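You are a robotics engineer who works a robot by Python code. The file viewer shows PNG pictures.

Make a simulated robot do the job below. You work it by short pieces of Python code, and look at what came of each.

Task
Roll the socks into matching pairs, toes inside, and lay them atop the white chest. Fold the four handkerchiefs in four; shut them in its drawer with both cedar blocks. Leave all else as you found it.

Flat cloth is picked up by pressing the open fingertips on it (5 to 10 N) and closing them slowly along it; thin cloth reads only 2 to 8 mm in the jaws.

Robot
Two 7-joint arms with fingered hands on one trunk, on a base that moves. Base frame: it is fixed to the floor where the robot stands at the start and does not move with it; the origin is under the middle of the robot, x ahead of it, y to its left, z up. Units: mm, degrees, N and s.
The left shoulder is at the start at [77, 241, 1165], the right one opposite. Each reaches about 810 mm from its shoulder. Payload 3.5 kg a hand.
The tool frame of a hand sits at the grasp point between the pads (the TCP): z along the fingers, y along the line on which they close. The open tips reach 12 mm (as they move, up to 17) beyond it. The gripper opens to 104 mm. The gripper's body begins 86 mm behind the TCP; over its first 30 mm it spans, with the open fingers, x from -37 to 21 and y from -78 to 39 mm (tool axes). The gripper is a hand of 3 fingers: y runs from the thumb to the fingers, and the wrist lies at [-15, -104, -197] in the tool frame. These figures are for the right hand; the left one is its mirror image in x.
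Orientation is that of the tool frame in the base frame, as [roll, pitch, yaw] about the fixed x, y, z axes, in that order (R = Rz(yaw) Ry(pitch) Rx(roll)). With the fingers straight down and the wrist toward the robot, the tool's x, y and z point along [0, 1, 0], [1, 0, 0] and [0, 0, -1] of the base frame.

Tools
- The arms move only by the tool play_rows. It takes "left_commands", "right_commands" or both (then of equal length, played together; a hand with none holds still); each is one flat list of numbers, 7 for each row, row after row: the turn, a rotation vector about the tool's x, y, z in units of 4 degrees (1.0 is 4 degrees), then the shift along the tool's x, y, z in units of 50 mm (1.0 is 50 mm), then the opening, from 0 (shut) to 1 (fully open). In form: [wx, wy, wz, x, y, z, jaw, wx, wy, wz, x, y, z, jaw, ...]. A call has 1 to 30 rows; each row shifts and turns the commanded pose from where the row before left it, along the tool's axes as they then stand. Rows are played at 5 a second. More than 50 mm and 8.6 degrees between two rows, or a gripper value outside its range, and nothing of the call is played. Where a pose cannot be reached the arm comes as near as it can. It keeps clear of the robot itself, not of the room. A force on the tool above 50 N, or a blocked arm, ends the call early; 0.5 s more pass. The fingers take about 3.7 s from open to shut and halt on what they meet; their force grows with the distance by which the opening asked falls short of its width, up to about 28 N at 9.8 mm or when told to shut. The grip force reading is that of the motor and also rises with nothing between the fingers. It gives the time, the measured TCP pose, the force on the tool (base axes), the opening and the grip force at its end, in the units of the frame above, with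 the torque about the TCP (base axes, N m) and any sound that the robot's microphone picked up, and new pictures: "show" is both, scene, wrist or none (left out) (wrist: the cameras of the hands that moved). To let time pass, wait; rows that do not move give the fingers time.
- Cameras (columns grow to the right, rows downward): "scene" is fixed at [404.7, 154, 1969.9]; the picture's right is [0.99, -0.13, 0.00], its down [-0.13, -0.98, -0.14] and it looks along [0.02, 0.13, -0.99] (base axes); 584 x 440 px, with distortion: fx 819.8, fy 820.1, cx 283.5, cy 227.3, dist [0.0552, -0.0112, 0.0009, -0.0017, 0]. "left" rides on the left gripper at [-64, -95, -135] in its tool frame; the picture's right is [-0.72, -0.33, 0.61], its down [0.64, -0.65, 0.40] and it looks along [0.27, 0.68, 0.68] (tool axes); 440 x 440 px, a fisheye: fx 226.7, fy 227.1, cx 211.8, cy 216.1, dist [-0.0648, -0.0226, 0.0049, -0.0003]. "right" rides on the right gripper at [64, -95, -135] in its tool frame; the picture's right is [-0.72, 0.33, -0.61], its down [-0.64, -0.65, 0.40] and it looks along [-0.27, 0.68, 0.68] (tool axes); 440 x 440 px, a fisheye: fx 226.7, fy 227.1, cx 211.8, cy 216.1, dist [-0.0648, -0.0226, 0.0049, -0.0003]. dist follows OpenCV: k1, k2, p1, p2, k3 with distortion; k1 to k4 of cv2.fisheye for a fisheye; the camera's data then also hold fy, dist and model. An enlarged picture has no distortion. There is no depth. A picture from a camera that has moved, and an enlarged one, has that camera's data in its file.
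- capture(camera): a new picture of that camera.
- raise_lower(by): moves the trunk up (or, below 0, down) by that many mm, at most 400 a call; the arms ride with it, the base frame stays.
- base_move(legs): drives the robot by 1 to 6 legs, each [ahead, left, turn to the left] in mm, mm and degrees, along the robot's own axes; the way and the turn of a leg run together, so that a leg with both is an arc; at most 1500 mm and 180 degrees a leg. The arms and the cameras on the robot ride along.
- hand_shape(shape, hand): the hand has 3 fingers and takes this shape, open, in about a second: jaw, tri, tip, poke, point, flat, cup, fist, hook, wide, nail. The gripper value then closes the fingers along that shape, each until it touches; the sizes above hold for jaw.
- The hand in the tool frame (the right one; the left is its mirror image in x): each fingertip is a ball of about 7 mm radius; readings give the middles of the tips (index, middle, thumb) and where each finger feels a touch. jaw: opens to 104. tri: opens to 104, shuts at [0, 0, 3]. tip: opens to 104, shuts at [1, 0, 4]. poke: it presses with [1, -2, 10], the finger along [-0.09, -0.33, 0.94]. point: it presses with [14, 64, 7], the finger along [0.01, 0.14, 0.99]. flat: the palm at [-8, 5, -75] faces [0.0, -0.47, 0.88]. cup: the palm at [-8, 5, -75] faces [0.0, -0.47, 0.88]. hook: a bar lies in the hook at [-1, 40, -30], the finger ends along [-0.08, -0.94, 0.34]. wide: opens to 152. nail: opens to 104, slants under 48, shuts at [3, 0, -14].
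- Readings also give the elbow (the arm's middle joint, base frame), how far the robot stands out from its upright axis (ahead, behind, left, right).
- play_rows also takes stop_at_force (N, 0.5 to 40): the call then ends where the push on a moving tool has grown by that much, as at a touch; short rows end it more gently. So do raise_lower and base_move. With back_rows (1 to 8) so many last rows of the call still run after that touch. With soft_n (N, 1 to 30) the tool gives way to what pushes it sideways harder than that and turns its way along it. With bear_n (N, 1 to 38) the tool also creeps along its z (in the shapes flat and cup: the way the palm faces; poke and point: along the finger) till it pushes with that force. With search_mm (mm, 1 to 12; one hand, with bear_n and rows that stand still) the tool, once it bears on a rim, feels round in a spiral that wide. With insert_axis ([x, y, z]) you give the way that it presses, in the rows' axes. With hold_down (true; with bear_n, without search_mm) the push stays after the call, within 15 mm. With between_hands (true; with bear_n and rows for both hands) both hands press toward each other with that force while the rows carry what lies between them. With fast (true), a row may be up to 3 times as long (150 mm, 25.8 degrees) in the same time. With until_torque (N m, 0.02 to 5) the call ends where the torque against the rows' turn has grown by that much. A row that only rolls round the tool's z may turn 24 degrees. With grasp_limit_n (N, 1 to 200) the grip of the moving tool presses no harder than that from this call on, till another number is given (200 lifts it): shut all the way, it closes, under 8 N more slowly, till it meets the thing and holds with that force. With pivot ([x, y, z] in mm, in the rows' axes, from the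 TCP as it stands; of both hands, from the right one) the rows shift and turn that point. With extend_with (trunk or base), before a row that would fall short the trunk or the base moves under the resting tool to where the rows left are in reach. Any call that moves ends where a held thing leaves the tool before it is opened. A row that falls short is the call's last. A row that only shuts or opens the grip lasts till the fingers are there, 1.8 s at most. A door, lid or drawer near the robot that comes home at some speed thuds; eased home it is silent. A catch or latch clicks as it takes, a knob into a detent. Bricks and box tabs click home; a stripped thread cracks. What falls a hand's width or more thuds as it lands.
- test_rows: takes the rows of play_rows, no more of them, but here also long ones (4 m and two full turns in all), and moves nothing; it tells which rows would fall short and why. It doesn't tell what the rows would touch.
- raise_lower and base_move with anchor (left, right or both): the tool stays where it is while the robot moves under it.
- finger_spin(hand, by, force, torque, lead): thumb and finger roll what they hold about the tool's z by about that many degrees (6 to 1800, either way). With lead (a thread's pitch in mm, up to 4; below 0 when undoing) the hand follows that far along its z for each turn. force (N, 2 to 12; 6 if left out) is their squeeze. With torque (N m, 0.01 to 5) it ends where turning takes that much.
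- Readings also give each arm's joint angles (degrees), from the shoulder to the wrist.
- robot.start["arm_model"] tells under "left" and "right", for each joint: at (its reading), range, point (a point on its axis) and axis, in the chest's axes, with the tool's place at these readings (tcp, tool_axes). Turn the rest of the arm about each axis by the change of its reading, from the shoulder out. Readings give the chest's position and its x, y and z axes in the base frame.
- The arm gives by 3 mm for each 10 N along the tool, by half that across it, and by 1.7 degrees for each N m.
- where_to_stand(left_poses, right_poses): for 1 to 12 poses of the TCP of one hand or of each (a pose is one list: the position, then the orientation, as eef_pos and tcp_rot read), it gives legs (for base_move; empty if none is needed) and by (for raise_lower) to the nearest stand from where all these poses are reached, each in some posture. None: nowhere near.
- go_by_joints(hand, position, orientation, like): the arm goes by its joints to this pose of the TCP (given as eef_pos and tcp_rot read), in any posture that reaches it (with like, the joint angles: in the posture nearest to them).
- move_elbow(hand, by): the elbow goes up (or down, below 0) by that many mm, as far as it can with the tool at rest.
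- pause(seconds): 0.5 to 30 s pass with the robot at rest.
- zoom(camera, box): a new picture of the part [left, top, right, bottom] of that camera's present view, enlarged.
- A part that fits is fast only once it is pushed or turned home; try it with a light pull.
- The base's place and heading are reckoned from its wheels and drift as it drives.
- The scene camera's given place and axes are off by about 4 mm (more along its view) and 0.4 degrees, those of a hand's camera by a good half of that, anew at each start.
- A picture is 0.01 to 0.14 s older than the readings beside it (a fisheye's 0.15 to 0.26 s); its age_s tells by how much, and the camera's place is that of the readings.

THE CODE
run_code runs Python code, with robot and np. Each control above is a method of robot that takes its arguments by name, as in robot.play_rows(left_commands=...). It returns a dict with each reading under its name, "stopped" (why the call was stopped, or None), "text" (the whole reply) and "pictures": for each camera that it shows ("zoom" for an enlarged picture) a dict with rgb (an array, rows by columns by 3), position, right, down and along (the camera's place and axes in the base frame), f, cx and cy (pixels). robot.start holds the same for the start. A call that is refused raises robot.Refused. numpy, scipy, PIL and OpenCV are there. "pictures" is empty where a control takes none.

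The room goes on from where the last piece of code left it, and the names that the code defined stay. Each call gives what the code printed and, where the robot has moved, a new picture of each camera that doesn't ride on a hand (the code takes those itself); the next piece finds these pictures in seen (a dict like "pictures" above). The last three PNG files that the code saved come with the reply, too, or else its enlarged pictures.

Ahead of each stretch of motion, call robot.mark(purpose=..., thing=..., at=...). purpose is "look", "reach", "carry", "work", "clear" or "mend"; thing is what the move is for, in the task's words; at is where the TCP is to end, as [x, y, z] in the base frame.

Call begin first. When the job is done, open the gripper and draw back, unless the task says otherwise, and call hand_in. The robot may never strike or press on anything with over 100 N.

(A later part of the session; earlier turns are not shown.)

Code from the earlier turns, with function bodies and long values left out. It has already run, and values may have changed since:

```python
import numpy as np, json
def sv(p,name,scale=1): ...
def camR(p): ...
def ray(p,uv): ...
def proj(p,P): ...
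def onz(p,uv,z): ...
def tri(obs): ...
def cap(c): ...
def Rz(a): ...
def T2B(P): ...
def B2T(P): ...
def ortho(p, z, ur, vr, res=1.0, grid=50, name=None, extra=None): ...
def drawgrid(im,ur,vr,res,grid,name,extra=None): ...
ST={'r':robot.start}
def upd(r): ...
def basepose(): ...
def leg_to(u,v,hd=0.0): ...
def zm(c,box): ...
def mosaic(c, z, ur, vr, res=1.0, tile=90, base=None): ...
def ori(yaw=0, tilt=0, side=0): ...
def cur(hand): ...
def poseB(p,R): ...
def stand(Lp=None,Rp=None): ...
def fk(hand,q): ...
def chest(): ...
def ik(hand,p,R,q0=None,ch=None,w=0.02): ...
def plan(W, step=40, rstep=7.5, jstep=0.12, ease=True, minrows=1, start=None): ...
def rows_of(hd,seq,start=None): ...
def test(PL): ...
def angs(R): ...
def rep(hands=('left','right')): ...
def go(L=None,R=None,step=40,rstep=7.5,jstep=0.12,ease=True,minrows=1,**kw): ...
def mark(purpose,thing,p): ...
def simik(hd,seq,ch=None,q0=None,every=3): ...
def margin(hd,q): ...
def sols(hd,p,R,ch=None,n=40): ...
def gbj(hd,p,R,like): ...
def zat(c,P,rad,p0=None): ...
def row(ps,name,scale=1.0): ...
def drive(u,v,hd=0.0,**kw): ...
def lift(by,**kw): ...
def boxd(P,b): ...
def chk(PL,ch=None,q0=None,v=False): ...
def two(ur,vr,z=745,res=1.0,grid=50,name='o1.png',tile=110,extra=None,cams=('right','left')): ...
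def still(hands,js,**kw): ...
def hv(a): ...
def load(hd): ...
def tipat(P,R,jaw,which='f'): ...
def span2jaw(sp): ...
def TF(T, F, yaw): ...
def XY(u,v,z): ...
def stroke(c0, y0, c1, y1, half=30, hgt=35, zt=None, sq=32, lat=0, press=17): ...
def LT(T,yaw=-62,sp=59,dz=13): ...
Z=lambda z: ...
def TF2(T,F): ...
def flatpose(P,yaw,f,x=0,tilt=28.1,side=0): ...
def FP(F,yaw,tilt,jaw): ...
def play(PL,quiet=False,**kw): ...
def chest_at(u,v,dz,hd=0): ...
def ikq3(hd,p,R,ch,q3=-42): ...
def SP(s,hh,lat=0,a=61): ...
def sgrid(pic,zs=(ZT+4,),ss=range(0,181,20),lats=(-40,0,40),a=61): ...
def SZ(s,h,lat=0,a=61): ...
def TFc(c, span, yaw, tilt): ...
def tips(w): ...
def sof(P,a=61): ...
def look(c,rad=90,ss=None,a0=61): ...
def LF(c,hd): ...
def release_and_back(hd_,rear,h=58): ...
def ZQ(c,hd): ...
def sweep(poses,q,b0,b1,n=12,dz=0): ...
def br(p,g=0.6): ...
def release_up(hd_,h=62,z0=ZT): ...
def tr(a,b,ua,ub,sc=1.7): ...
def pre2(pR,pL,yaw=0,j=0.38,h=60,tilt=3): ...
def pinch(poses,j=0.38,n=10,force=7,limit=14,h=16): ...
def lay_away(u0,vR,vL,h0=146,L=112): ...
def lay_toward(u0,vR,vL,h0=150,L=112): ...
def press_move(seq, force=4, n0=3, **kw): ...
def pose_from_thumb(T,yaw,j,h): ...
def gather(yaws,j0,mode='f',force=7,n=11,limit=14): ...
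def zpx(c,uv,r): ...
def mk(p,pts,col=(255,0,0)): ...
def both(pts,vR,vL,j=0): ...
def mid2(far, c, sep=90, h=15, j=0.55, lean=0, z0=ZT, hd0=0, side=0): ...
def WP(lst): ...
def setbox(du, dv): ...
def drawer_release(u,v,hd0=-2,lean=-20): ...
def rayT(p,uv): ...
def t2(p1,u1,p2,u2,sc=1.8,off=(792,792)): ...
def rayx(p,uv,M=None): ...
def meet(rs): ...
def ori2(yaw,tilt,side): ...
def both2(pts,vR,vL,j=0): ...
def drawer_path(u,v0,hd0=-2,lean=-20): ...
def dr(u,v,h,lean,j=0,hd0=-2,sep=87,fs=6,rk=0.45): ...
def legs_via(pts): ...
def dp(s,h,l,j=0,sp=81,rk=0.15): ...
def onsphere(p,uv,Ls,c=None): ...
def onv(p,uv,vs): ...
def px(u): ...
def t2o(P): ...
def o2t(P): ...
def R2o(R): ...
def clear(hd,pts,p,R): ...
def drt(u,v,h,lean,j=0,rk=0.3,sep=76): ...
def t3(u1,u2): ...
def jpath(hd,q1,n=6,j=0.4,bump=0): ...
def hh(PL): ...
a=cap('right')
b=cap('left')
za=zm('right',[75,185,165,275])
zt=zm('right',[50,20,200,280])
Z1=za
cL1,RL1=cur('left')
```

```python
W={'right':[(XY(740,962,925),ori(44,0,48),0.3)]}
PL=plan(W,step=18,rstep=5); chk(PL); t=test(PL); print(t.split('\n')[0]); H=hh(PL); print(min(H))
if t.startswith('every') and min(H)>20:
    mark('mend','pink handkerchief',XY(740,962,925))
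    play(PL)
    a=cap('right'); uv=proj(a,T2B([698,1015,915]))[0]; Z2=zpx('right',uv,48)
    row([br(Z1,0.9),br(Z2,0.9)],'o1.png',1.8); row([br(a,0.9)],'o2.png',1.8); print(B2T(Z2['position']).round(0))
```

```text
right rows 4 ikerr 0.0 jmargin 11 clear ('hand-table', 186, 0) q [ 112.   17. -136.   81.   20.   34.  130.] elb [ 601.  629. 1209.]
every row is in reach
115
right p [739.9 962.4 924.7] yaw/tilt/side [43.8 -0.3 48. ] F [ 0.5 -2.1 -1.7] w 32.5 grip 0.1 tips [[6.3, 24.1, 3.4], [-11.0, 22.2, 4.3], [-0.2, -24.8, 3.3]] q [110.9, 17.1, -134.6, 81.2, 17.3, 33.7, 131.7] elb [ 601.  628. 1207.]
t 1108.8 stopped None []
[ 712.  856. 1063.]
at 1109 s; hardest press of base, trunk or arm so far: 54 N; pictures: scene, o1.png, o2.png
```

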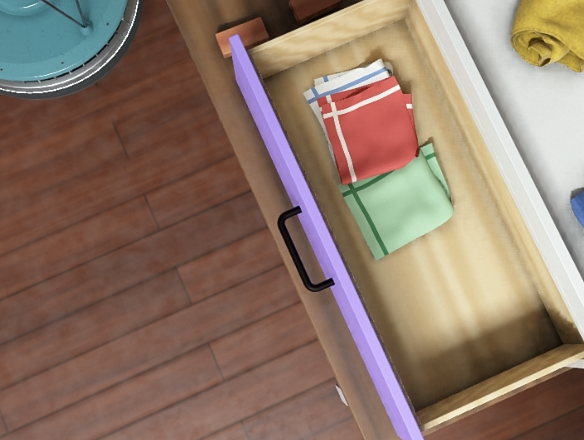

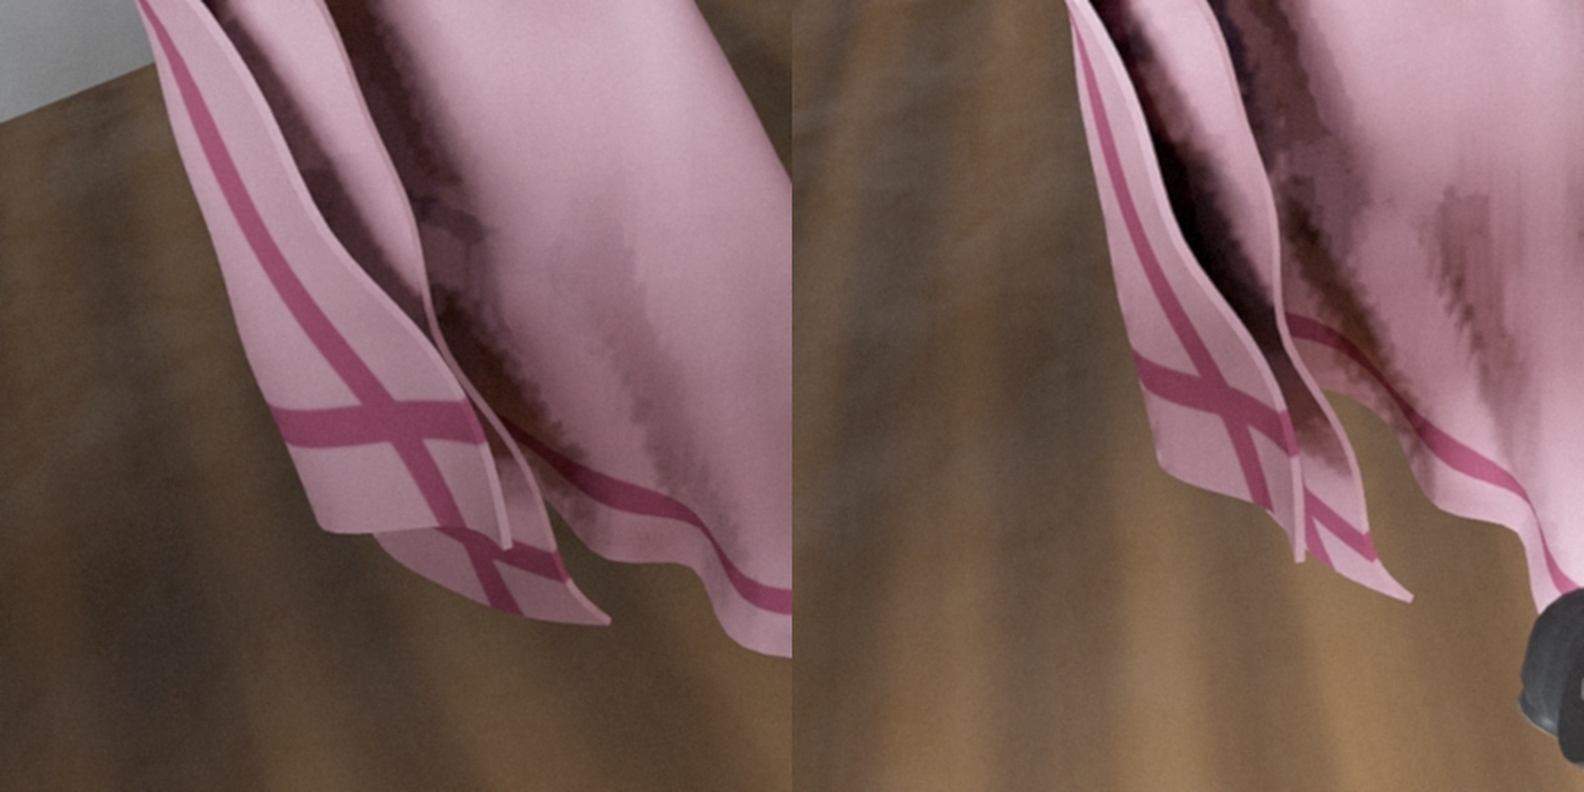

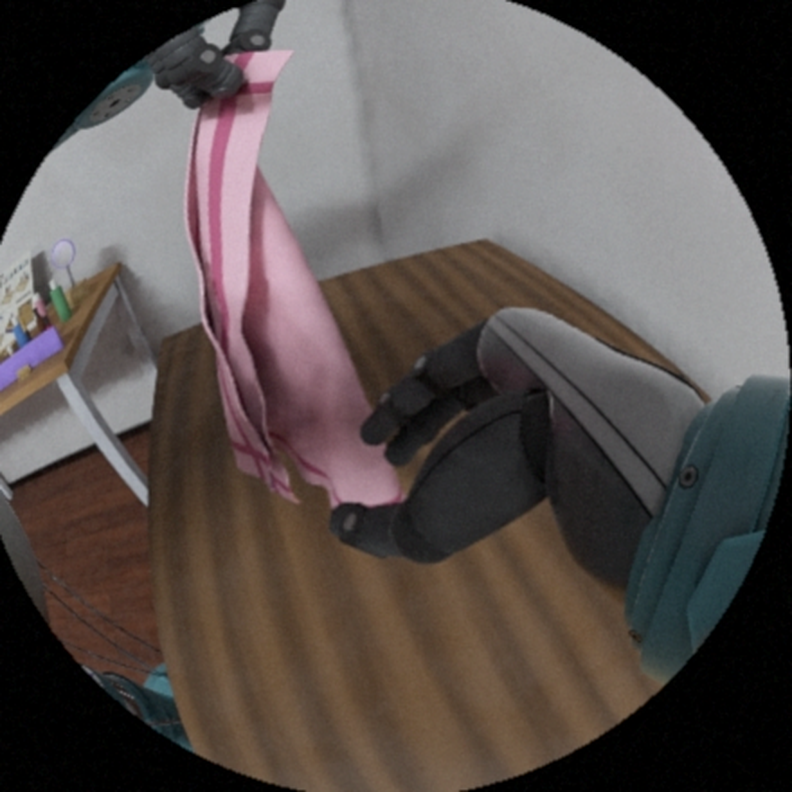

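```python
for nm,u1,u2 in (('outer cross',(393,422),(1222,397)),('outer tip',(508,547),(1300,561)),('outer hem end',(478,421),(1291,434)),('outer bottom end',(450,527),(1263,508)),('outer far stripe',(278,426),(1137,369)),
                 ('inner tip',(610,623),(1412,600)),('inner hem end',(562,565),(1371,548)),('inner bottom end',(513,613),(1325,563))):
    print(nm,tr(Z1,Z2,u1,u2,1.8))
# hem curves by epipolar matching
def curve(p1,c1,p2,c2):
    c2=np.array(c2,float); s=np.r_[0,np.cumsum(np.linalg.norm(np.diff(c2,axis=0),axis=1))]; ss=np.linspace(0,s[-1],300); C=np.stack([np.interp(ss,s,c2[:,0]),np.interp(ss,s,c2[:,1])],1)
    for u in c1:
        best=min(((tri([(p1,np.array(u)/1.8),(p2,(c-[792,0])/1.8)])) for c in C),key=lambda x:x[1][0]); print('  ',u,B2T(best[0]).round(0),np.round(best[1],1))
print('outer hem'); curve(Z1,[(230,45),(280,130),(320,220),(380,295),(440,355)],Z2,[(1092,0),(1120,50),(1150,130),(1170,210),(1200,270),(1245,335),(1280,395),(1291,434)])
print('inner hem'); curve(Z1,[(350,60),(385,150),(418,240),(435,320),(490,410),(535,480)],Z2,[(1205,0),(1228,40),(1250,120),(1275,200),(1278,280),(1290,345),(1330,415),(1355,470),(1368,535)])
```

```text
outer cross (array([ 694., 1016.,  908.]), array([2.5, 2.5]))
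outer tip (array([696., 990., 900.]), array([2.4, 2.4]))
outer hem end (array([702., 997., 915.]), array([2.4, 2.4]))
outer bottom end (array([ 693., 1008.,  892.]), array([2.2, 2.2]))
outer far stripe (array([ 683., 1035.,  903.]), array([1.6, 1.6]))
inner tip (array([ 706., 1012.,  853.]), array([2.1, 2.1]))
inner hem end (array([ 703., 1010.,  872.]), array([2., 2.]))
inner bottom end (array([ 695., 1026.,  854.]), array([2.2, 2.2]))
outer hem
   (230, 45) [ 701. 1000.  971.] [0. 0.]
   (280, 130) [700. 990. 964.] [0. 0.]
   (320, 220) [700. 995. 950.] [0. 0.]
   (380, 295) [701. 994. 939.] [0. 0.]
   (440, 355) [702. 982. 936.] [0. 0.]
inner hem
   (350, 60) [711. 998. 965.] [0. 0.]
   (385, 150) [ 710. 1000.  952.] [0. 0.]
   (418, 240) [706. 986. 948.] [0. 0.]
   (435, 320) [705. 996. 930.] [0. 0.]
   (490, 410) [705. 997. 913.] [0. 0.]
   (535, 480) [704. 984. 910.] [0. 0.]
at 1109 s; hardest press of base, trunk or arm so far: 54 N; pictures: none, as the robot has not moved
```

```python
Rg=ori(27,0,48); H0=XY(702,997,915); n_=hv(23); d_=hv(113); jj=0.24
tipo=Rg@np.array([6,20,4.])
def TF(dd,nn): return H0+dd*d_+nn*n_-tipo
W={'right':[(TF(-22,14)+[0,0,4],ori(33,0,48),0.26),(TF(3,10),Rg,jj),(TF(9,2),Rg,jj)]}
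PL=plan(W,step=10,rstep=5); chk(PL); t=test(PL); print(t.split('\n')[0])
if t.startswith('every'):
    mark('mend','pink handkerchief',TF(22,-3))
    play(PL)
    Z3=zm('right',[140,190,270,320]); zb=zm('left',[230,230,370,370])
    row([br(Z3,0.8),br(zb,0.7)],'o1.png',1.8)
```

```text
right rows 8 ikerr 0.0 jmargin 13 clear ('hand-table', 190, 5) q [ 104.   28. -123.  109.   20.   -5.  128.] elb [ 582.  577. 1176.]
every row is in reach
right p [685.6 990.4 913.1] yaw/tilt/side [27.4  0.3 47.9] F [ 0.3 -2.5 -1.3] w 25.2 grip 0.0 tips [[6.0, 19.8, 3.6], [-11.0, 18.9, 3.6], [0.4, -19.5, 3.3]] q [104.3, 28.3, -122.7, 109.3, 21.5, -5.0, 126.5] elb [ 583.  577. 1176.]
t 1110.7 stopped None []
at 1111 s; hardest press of base, trunk or arm so far: 54 N; pictures: scene, o1.png
```

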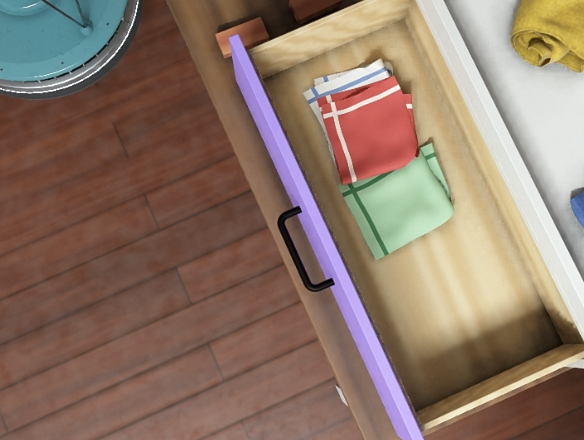

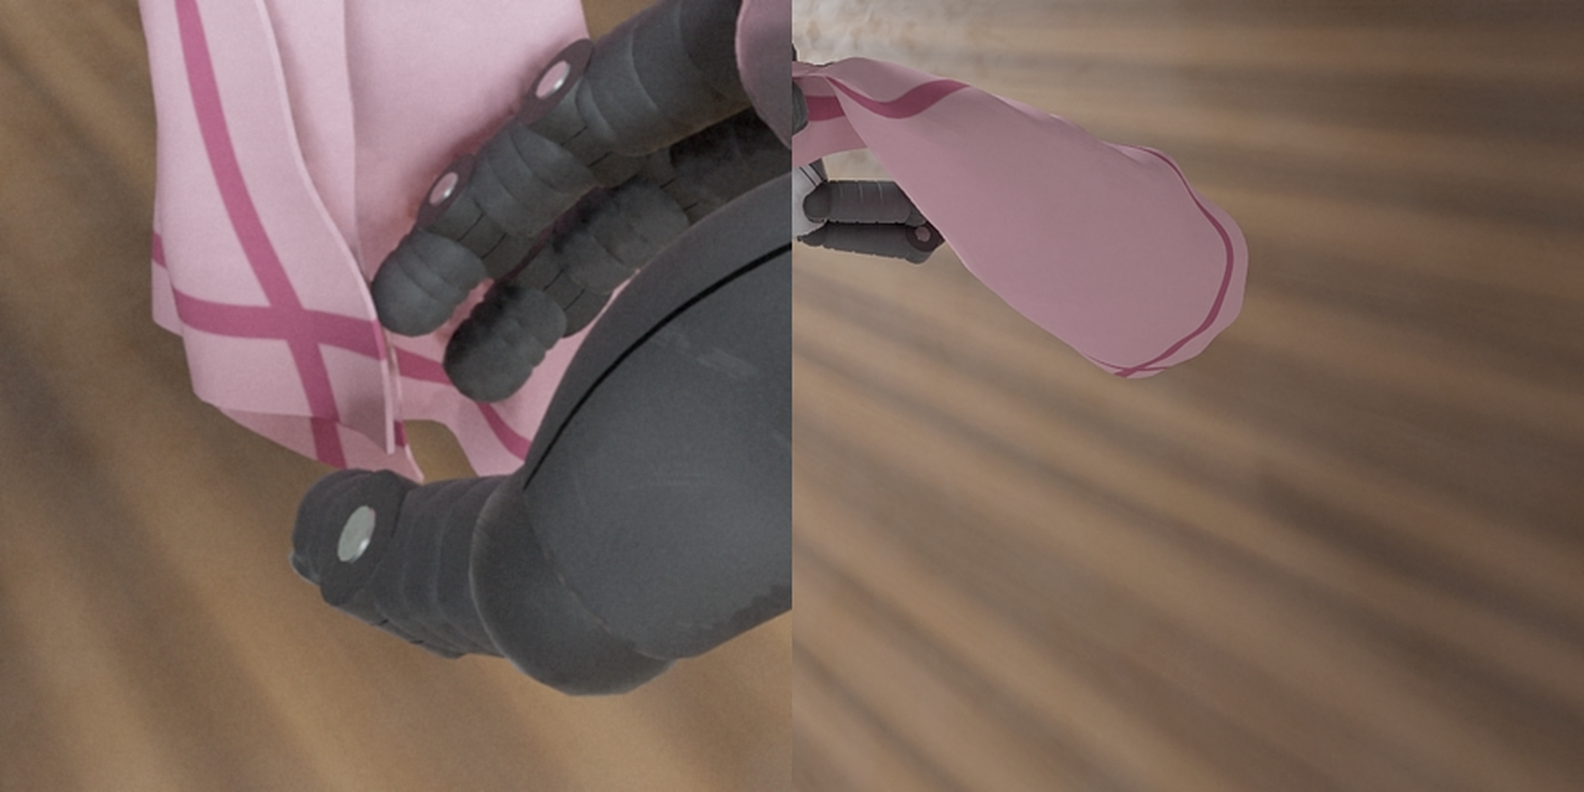

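```python
def pj(Z,X): return (proj(Z,T2B(X))[0]*1.8).round(0)
for nm,X,u3,u1,u2 in (('outer cross',(694,1016,908),(298,322),(393,422),(1222,397)),('outer tip',(696,990,900),(390,452),(508,547),(1300,561)),('outer hem end',(702,997,915),(382,338),(478,421),(1291,434)),('inner hem end',(703,1010,872),(402,433),(562,565),(1371,548))):
    rs=[rayx(Z1,np.array(u1)/1.8),rayx(Z2,(np.array(u2)-[792,0])/1.8),rayx(Z3,np.array(u3)/1.8)]
    print(nm,'pred',pj(Z3,X),'seen',u3,'3-view',meet(rs),'2/3',meet(rs[1:]))
p,R=cur('right'); print(B2T(Z3['position']).round(0))
for t in ST['r']['right_fingertips']: X=p+R@np.array(t); print(X.round(0),pj(Z3,X))
Z4=zm('right',[180,205,235,280]); row([br(Z4,0.8)],'o1.png',2)
```

```text
outer cross pred [340. 292.] seen (298, 322) 3-view (array([ 693., 1029.,  895.]), [3.8, 2.5, 2.6]) 2/3 (array([ 691., 1028.,  897.]), [1.6, 1.6])
outer tip pred [466. 401.] seen (390, 452) 3-view (array([ 694., 1009.,  878.]), [5.8, 2.3, 4.5]) 2/3 (array([ 691., 1009.,  876.]), [2.1, 2.1])
outer hem end pred [451. 292.] seen (382, 338) 3-view (array([ 701., 1014.,  898.]), [5.0, 2.4, 3.9]) 2/3 (array([ 698., 1014.,  897.]), [2.0, 2.0])
inner hem end pred [434. 413.] seen (402, 433) 3-view (array([ 703., 1021.,  859.]), [3.2, 2.0, 2.0]) 2/3 (array([ 701., 1020.,  861.]), [1.1, 1.1])
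[ 627.  896. 1051.]
[ 700. 1005.  915.] [406. 271.]
[705. 995. 903.] [482. 341.]
[667. 984. 911.] [336. 507.]
at 1111 s; hardest press of base, trunk or arm so far: 54 N; pictures: o1.png
```

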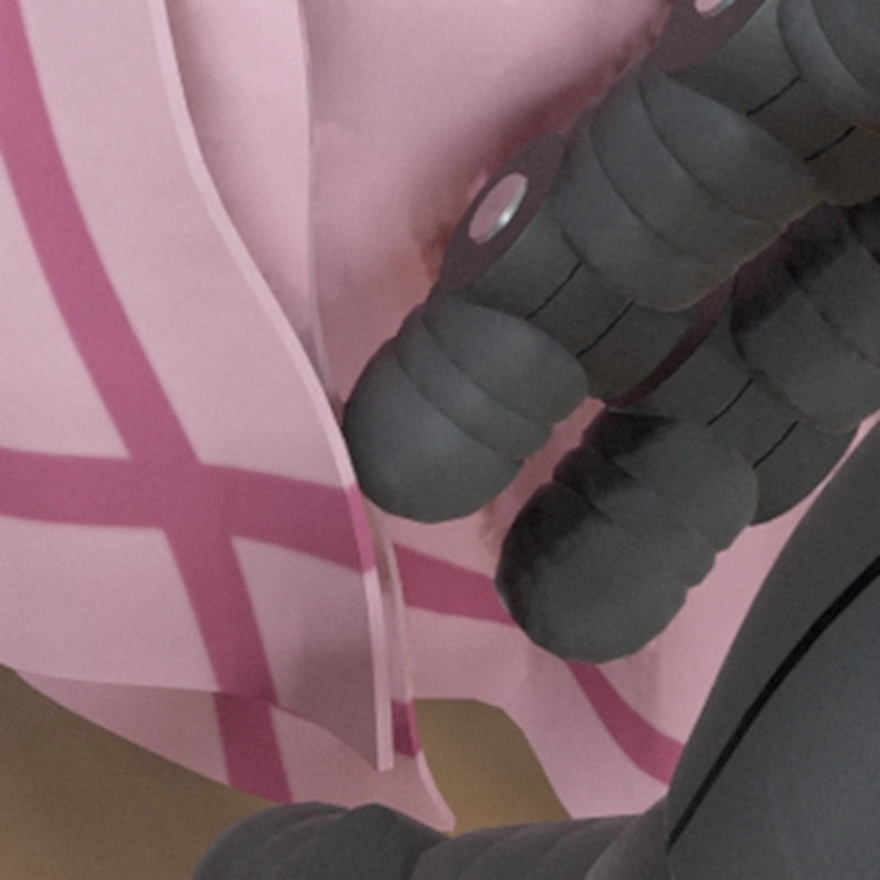

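```python
for nm,u in (('outer',(1291,434)),('inner',(1340,434)),('outer',(1298,500)),('inner',(1361,500)),('outer',(1300,555)),('inner',(1373,555)),('outer',(1245,335)),('inner',(1287,335)),('outer',(1165,190)),('inner',(1272,190))):
    print(nm,u,onv(Z2,(np.array(u)-[792,0])/1.8,[1005,1013,1021]))
print('Z3')
for nm,u in (('outer hem end',(382,338)),('outer tip',(390,452)),('outer up',(340,240)),('inner up',(355,200)),('inner low',(398,380)),('inner hem end',(402,433))):
    print(nm,onv(Z3,np.array(u)/1.8,[1005,1013,1021]))
```

```text
outer (1291, 434) [array([ 700., 1005.,  909.]), array([ 699., 1013.,  901.]), array([ 698., 1021.,  893.])]
inner (1340, 434) [array([ 705., 1005.,  905.]), array([ 705., 1013.,  897.]), array([ 705., 1021.,  888.])]
outer (1298, 500) [array([ 696., 1005.,  897.]), array([ 696., 1013.,  888.]), array([ 695., 1021.,  879.])]
inner (1361, 500) [array([ 704., 1005.,  891.]), array([ 704., 1013.,  882.]), array([ 703., 1021.,  872.])]
outer (1300, 555) [array([ 693., 1005.,  886.]), array([ 692., 1013.,  876.]), array([ 691., 1021.,  867.])]
inner (1373, 555) [array([ 702., 1005.,  879.]), array([ 702., 1013.,  869.]), array([ 701., 1021.,  859.])]
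outer (1245, 335) [array([ 700., 1005.,  929.]), array([ 699., 1013.,  922.]), array([ 699., 1021.,  915.])]
inner (1287, 335) [array([ 705., 1005.,  926.]), array([ 704., 1013.,  919.]), array([ 704., 1021.,  911.])]
outer (1165, 190) [array([ 699., 1005.,  955.]), array([ 699., 1013.,  949.]), array([ 698., 1021.,  943.])]
inner (1272, 190) [array([ 710., 1005.,  949.]), array([ 710., 1013.,  943.]), array([ 710., 1021.,  936.])]
Z3
outer hem end [array([ 693., 1005.,  906.]), array([ 698., 1013.,  895.]), array([ 703., 1021.,  885.])]
outer tip [array([ 689., 1005.,  879.]), array([ 694., 1013.,  867.]), array([ 698., 1021.,  854.])]
outer up [array([ 690., 1005.,  931.]), array([ 695., 1013.,  922.]), array([ 699., 1021.,  913.])]
inner up [array([ 694., 1005.,  935.]), array([ 699., 1013.,  927.]), array([ 704., 1021.,  918.])]
inner low [array([ 694., 1005.,  894.]), array([ 699., 1013.,  883.]), array([ 704., 1021.,  871.])]
inner hem end [array([ 692., 1005.,  882.]), array([ 697., 1013.,  869.]), array([ 702., 1021.,  857.])]
at 1111 s; hardest press of base, trunk or arm so far: 54 N; pictures: none, as the robot has not moved
```

```python
Rg=ori(10,0,48); tipo=Rg@np.array([6,20,4.])
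idx=[(701,999,897),(700,1007,889),(699,1016,891),(694,1025,897)]
W={'right':[(XY(*x)-(ori(y,0,48)@np.array([6,20,4.])),ori(y,0,48),0.24) for x,y in zip(idx,(16,10,10,10))]}
PL=plan(W,step=7,rstep=4); chk(PL); t=test(PL); print(t.split('\n')[0])
if t.startswith('every'):
    mark('mend','pink handkerchief',W['right'][-1][0])
    play(PL)
    Z3=zm('right',[140,190,270,320]); zb=zm('left',[230,230,370,370])
    row([br(Z3,0.8),br(zb,0.7)],'o1.png',1.8)
```

```text
right rows 9 ikerr 0.0 jmargin 25 clear ('hand-table', 164, 4) q [  88.   29. -109.  119.   12.  -36.  134.] elb [ 575.  578. 1104.]
every row is in reach
right p [ 675.8 1014.8  895.4] yaw/tilt/side [ 9.9 -0.3 48. ] F [ 0.4 -2.3 -1.2] w 25.2 grip 0.0 tips [[6.0, 19.8, 3.6], [-11.0, 18.9, 3.6], [-0.1, -20.8, 3.0]] q [88.1, 28.7, -109.1, 118.9, 12.5, -36.1, 133.3] elb [ 576.  578. 1103.]
t 1112.9 stopped None []
at 1113 s; hardest press of base, trunk or arm so far: 54 N; pictures: scene, o1.png
```

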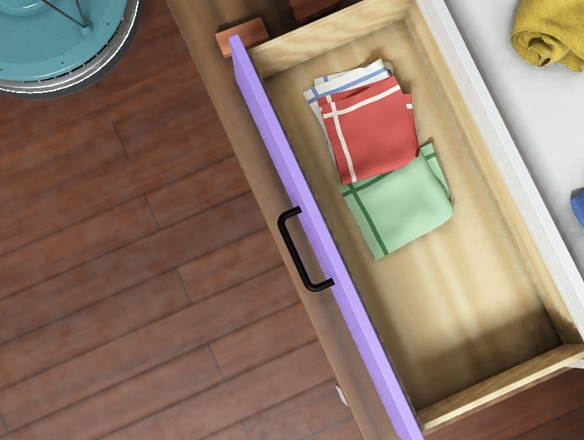

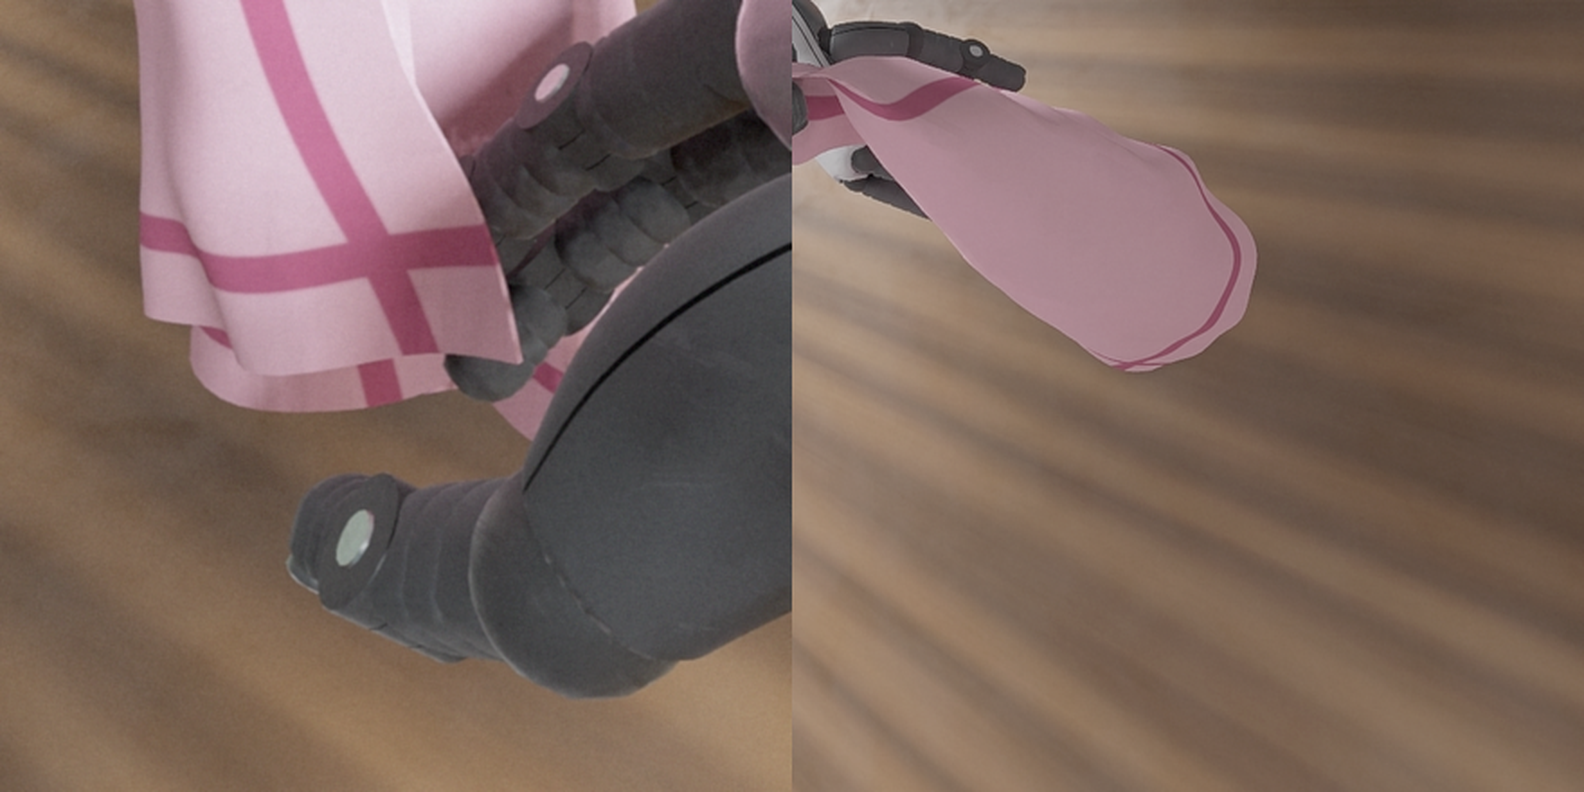

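```python
p,R=cur('right'); G=p+[-1,5,10]
PL=plan({'right':[(G,Rg,0.22),(G,Rg,0.0)]},jstep=0.06,step=5); play(PL,quiet=True,grasp_limit_n=14)
still(['right'],[0,0])
Z3=zm('right',[140,190,270,320]); zb=zm('left',[230,230,370,370])
row([br(Z3,0.8),br(zb,0.7)],'o1.png',1.8)
```

```text
right p [ 674.5 1019.6  905.3] yaw/tilt/side [ 9.5 -0.3 48.1] F [ 0.  -2.5 -0.7] w 4.2 grip 14.0 tips [[6.4, 9.1, 3.9], [-11.1, 4.1, 1.9], [0.3, -2.4, 0.5]] q [89.0, 28.0, -108.3, 119.9, 14.1, -37.8, 133.3] elb [ 578.  580. 1108.]
t 1117.5 stopped None []
at 1118 s; hardest press of base, trunk or arm so far: 54 N; pictures: scene, o1.png
```

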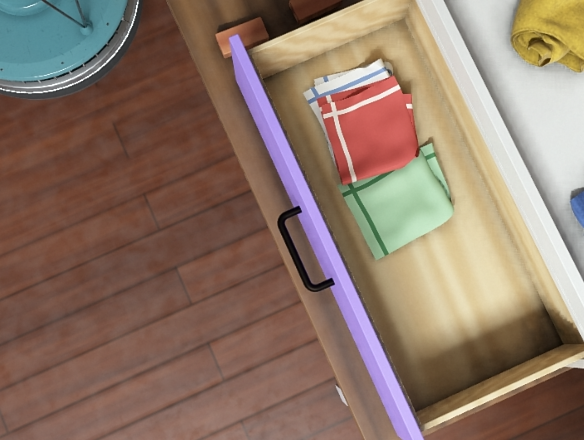

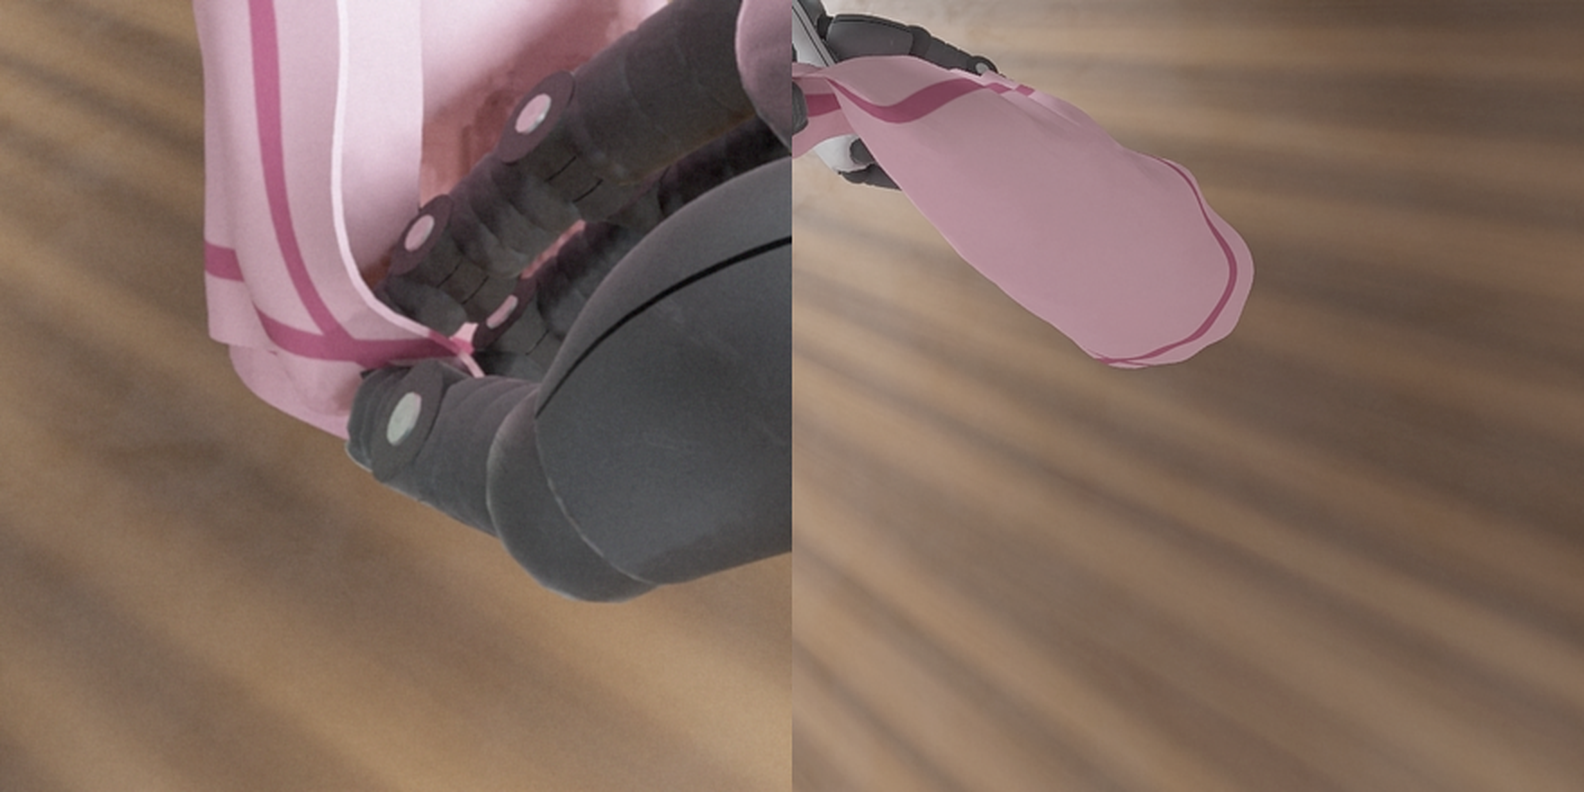

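```python
W={'right':[(XY(668,975,930),ori(12,0,42),0),(XY(686,915,975),ori(20,5,24),0),(XY(715,868,1012),ori(30,10,0),0)],
   'left':[(XY(728,1035,1085),ori(-115,5,0),0),(XY(722,1052,1055),ori(-72,8,0),0),(XY(715,1063,1012),ori(-30,10,0),0)]}
PL=plan(W,step=28,rstep=6.5); chk(PL); t=test(PL); print(t.split('\n')[0]); H=hh(PL); print(min(H))
print([round(float(np.linalg.norm(x[0]-y[0]))) for x,y in zip(PL['right'],PL['left'])])
if t.startswith('every') and min(H)>15:
    mark('mend','pink handkerchief',XY(715,868,1012))
    play(PL)
```

```text
right rows 21 ikerr 0.0 jmargin 13 clear ('hand-table', 186, 0) q [ 143.   30. -134.  130.   48.  -34.   92.] elb [ 513.  570. 1340.]
left rows 21 ikerr 0.0 jmargin 5 clear ('hand-table', 316, 20) q [102.  57. -88. 139.  53. -68.  64.] elb [ 559. 1421. 1177.]
every row is in reach
107
[195, 192, 189, 185, 181, 178, 174, 170, 166, 163, 162, 162, 163, 166, 169, 173, 177, 182, 187, 191, 195]
right p [ 714.9  868.1 1012.4] yaw/tilt/side [30.1 10.2 -0.1] F [0.6 0.2 0.8] w 4.5 grip 13.5 tips [[6.8, 8.1, 2.6], [-11.1, 4.1, 1.9], [0.0, -0.4, -0.1]] q [137.8, 34.2, -127.7, 130.3, 50.7, -39.5, 85.3] elb [ 518.  553. 1316.]
left p [ 715.3 1061.8 1011.6] yaw/tilt/side [-30.   10.1  -0.2] F [0.  0.8 0.6] w 4.5 grip 14.1 tips [[-4.0, 8.0, 2.6], [10.0, 7.9, 2.4], [-0.5, -6.4, 2.4]] q [105.9, 56.9, -92.2, 138.9, 53.1, -65.6, 66.1] elb [ 558. 1420. 1187.]
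t 1122.5 stopped None []
at 1122 s; hardest press of base, trunk or arm so far: 54 N; pictures: scene
```

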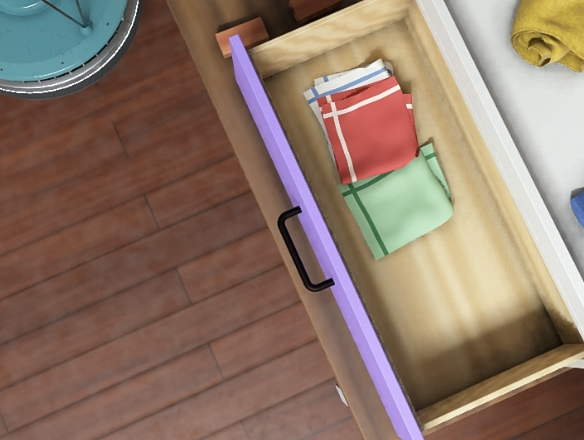

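```python
a=cap('right'); b=cap('left'); row([br(a,0.9),br(b,0.9)],'o2.png',1.8)
za=zm('right',[30,170,200,340]); zb=zm('left',[215,170,385,340])
row([br(za,0.9),br(zb,0.9)],'o1.png',1.8)
```

```text
at 1124 s; hardest press of base, trunk or arm so far: 54 N; pictures: o2.png, o1.png
```

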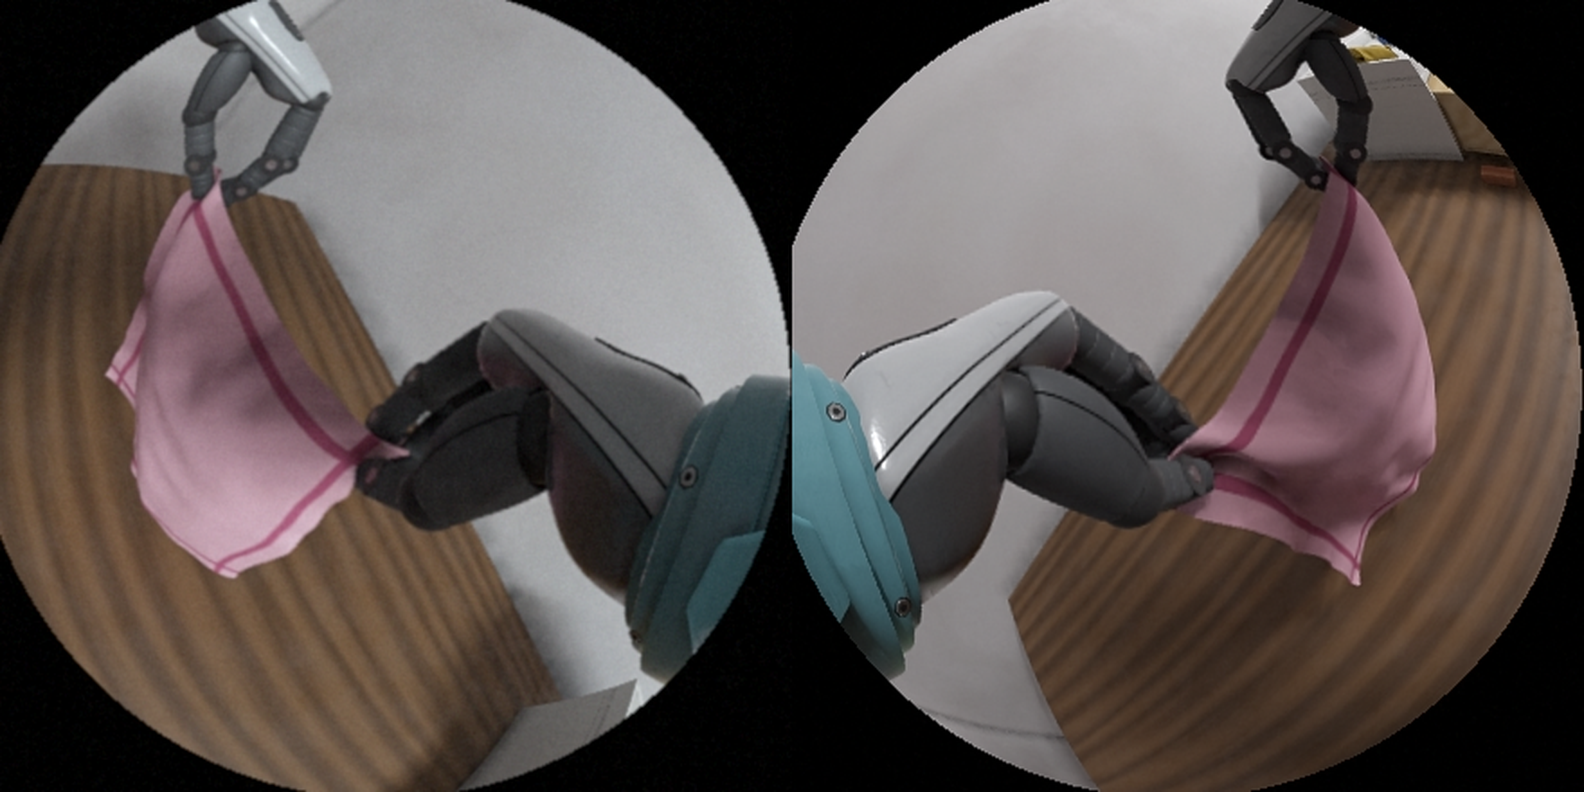

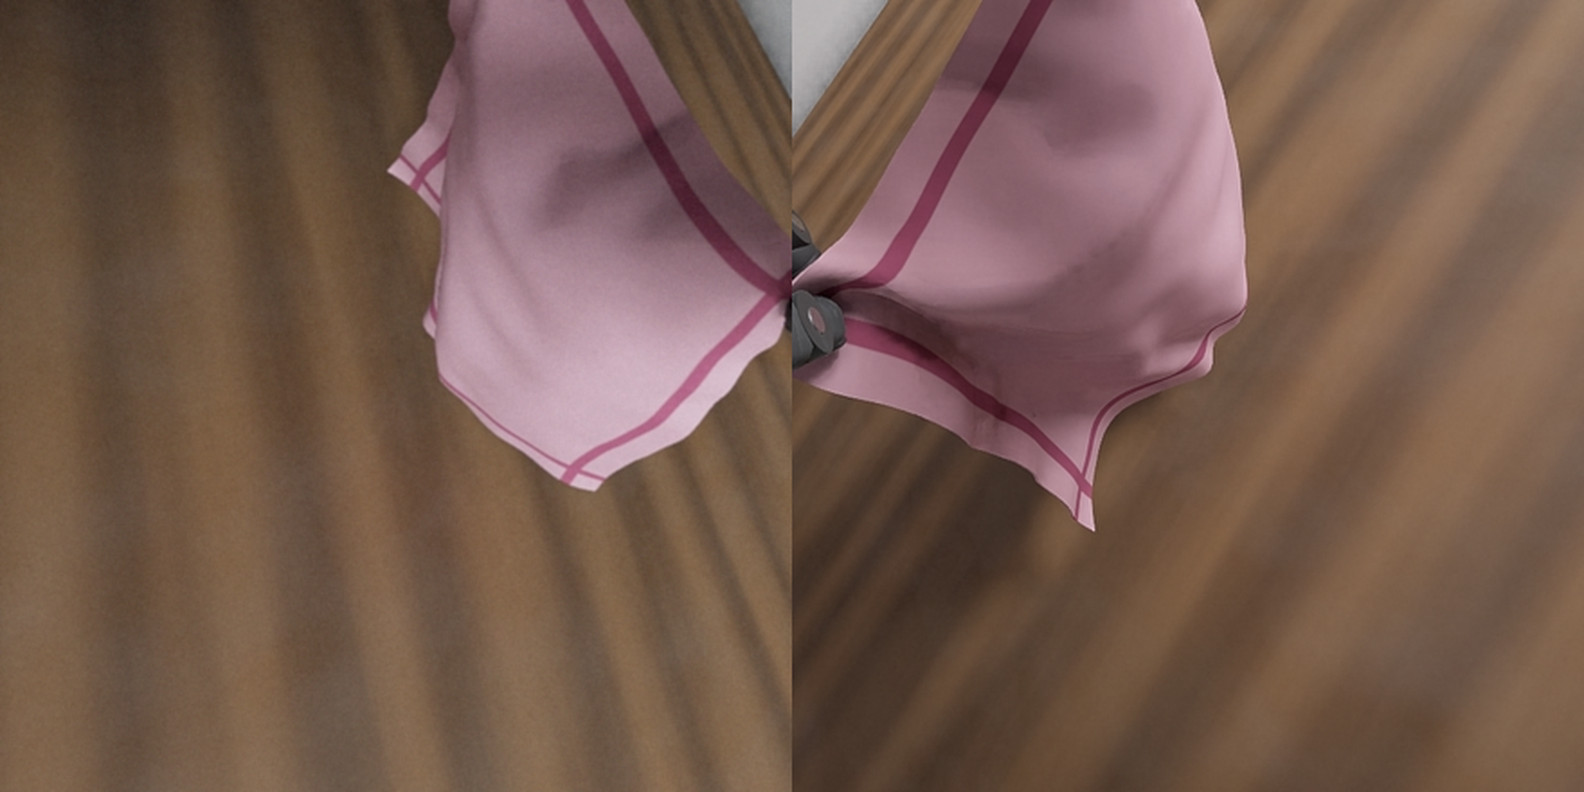

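```python
W={'right':[(XY(715,859,1010),ori(30,10,0),0)],'left':[(XY(715,1070,1012),ori(-30,10,0),0)]}
PL=plan(W,step=4); mark('work','pink handkerchief',XY(715,859,1010)); play(PL)
```

```text
right p [ 715.3  859.  1009.7] yaw/tilt/side [30.  10.2 -0.1] F [0.6 0.6 0.7] w 4.5 grip 14.3 tips [[6.8, 8.1, 2.6], [-11.1, 4.1, 1.9], [0.0, -0.4, -0.1]] q [137.0, 36.5, -127.5, 130.8, 50.9, -39.7, 83.0] elb [ 515.  542. 1308.]
left p [ 714.6 1070.  1012.4] yaw/tilt/side [-30.1  10.1  -0.1] F [0.  0.4 0.1] w 4.5 grip 13.8 tips [[-4.0, 8.0, 2.6], [10.0, 7.9, 2.4], [-0.5, -6.4, 2.4]] q [106.1, 58.8, -92.0, 139.5, 54.0, -64.9, 64.6] elb [ 551. 1427. 1186.]
t 1124.8 stopped None []
at 1125 s; hardest press of base, trunk or arm so far: 54 N; pictures: scene
```

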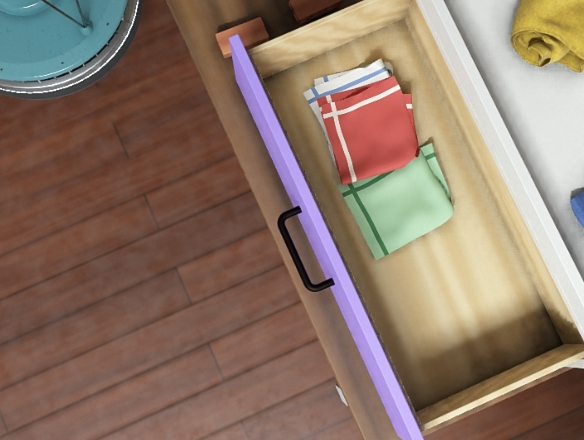

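```python
a=cap('right'); b=cap('left'); row([br(a,0.9),br(b,0.9)],'o2.png',1.8)
za=zm('right',[30,170,200,340]); zb=zm('left',[215,170,385,340])
row([br(za,0.9),br(zb,0.9)],'o1.png',1.8)
```

```text
at 1125 s; hardest press of base, trunk or arm so far: 54 N; pictures: o2.png, o1.png
```

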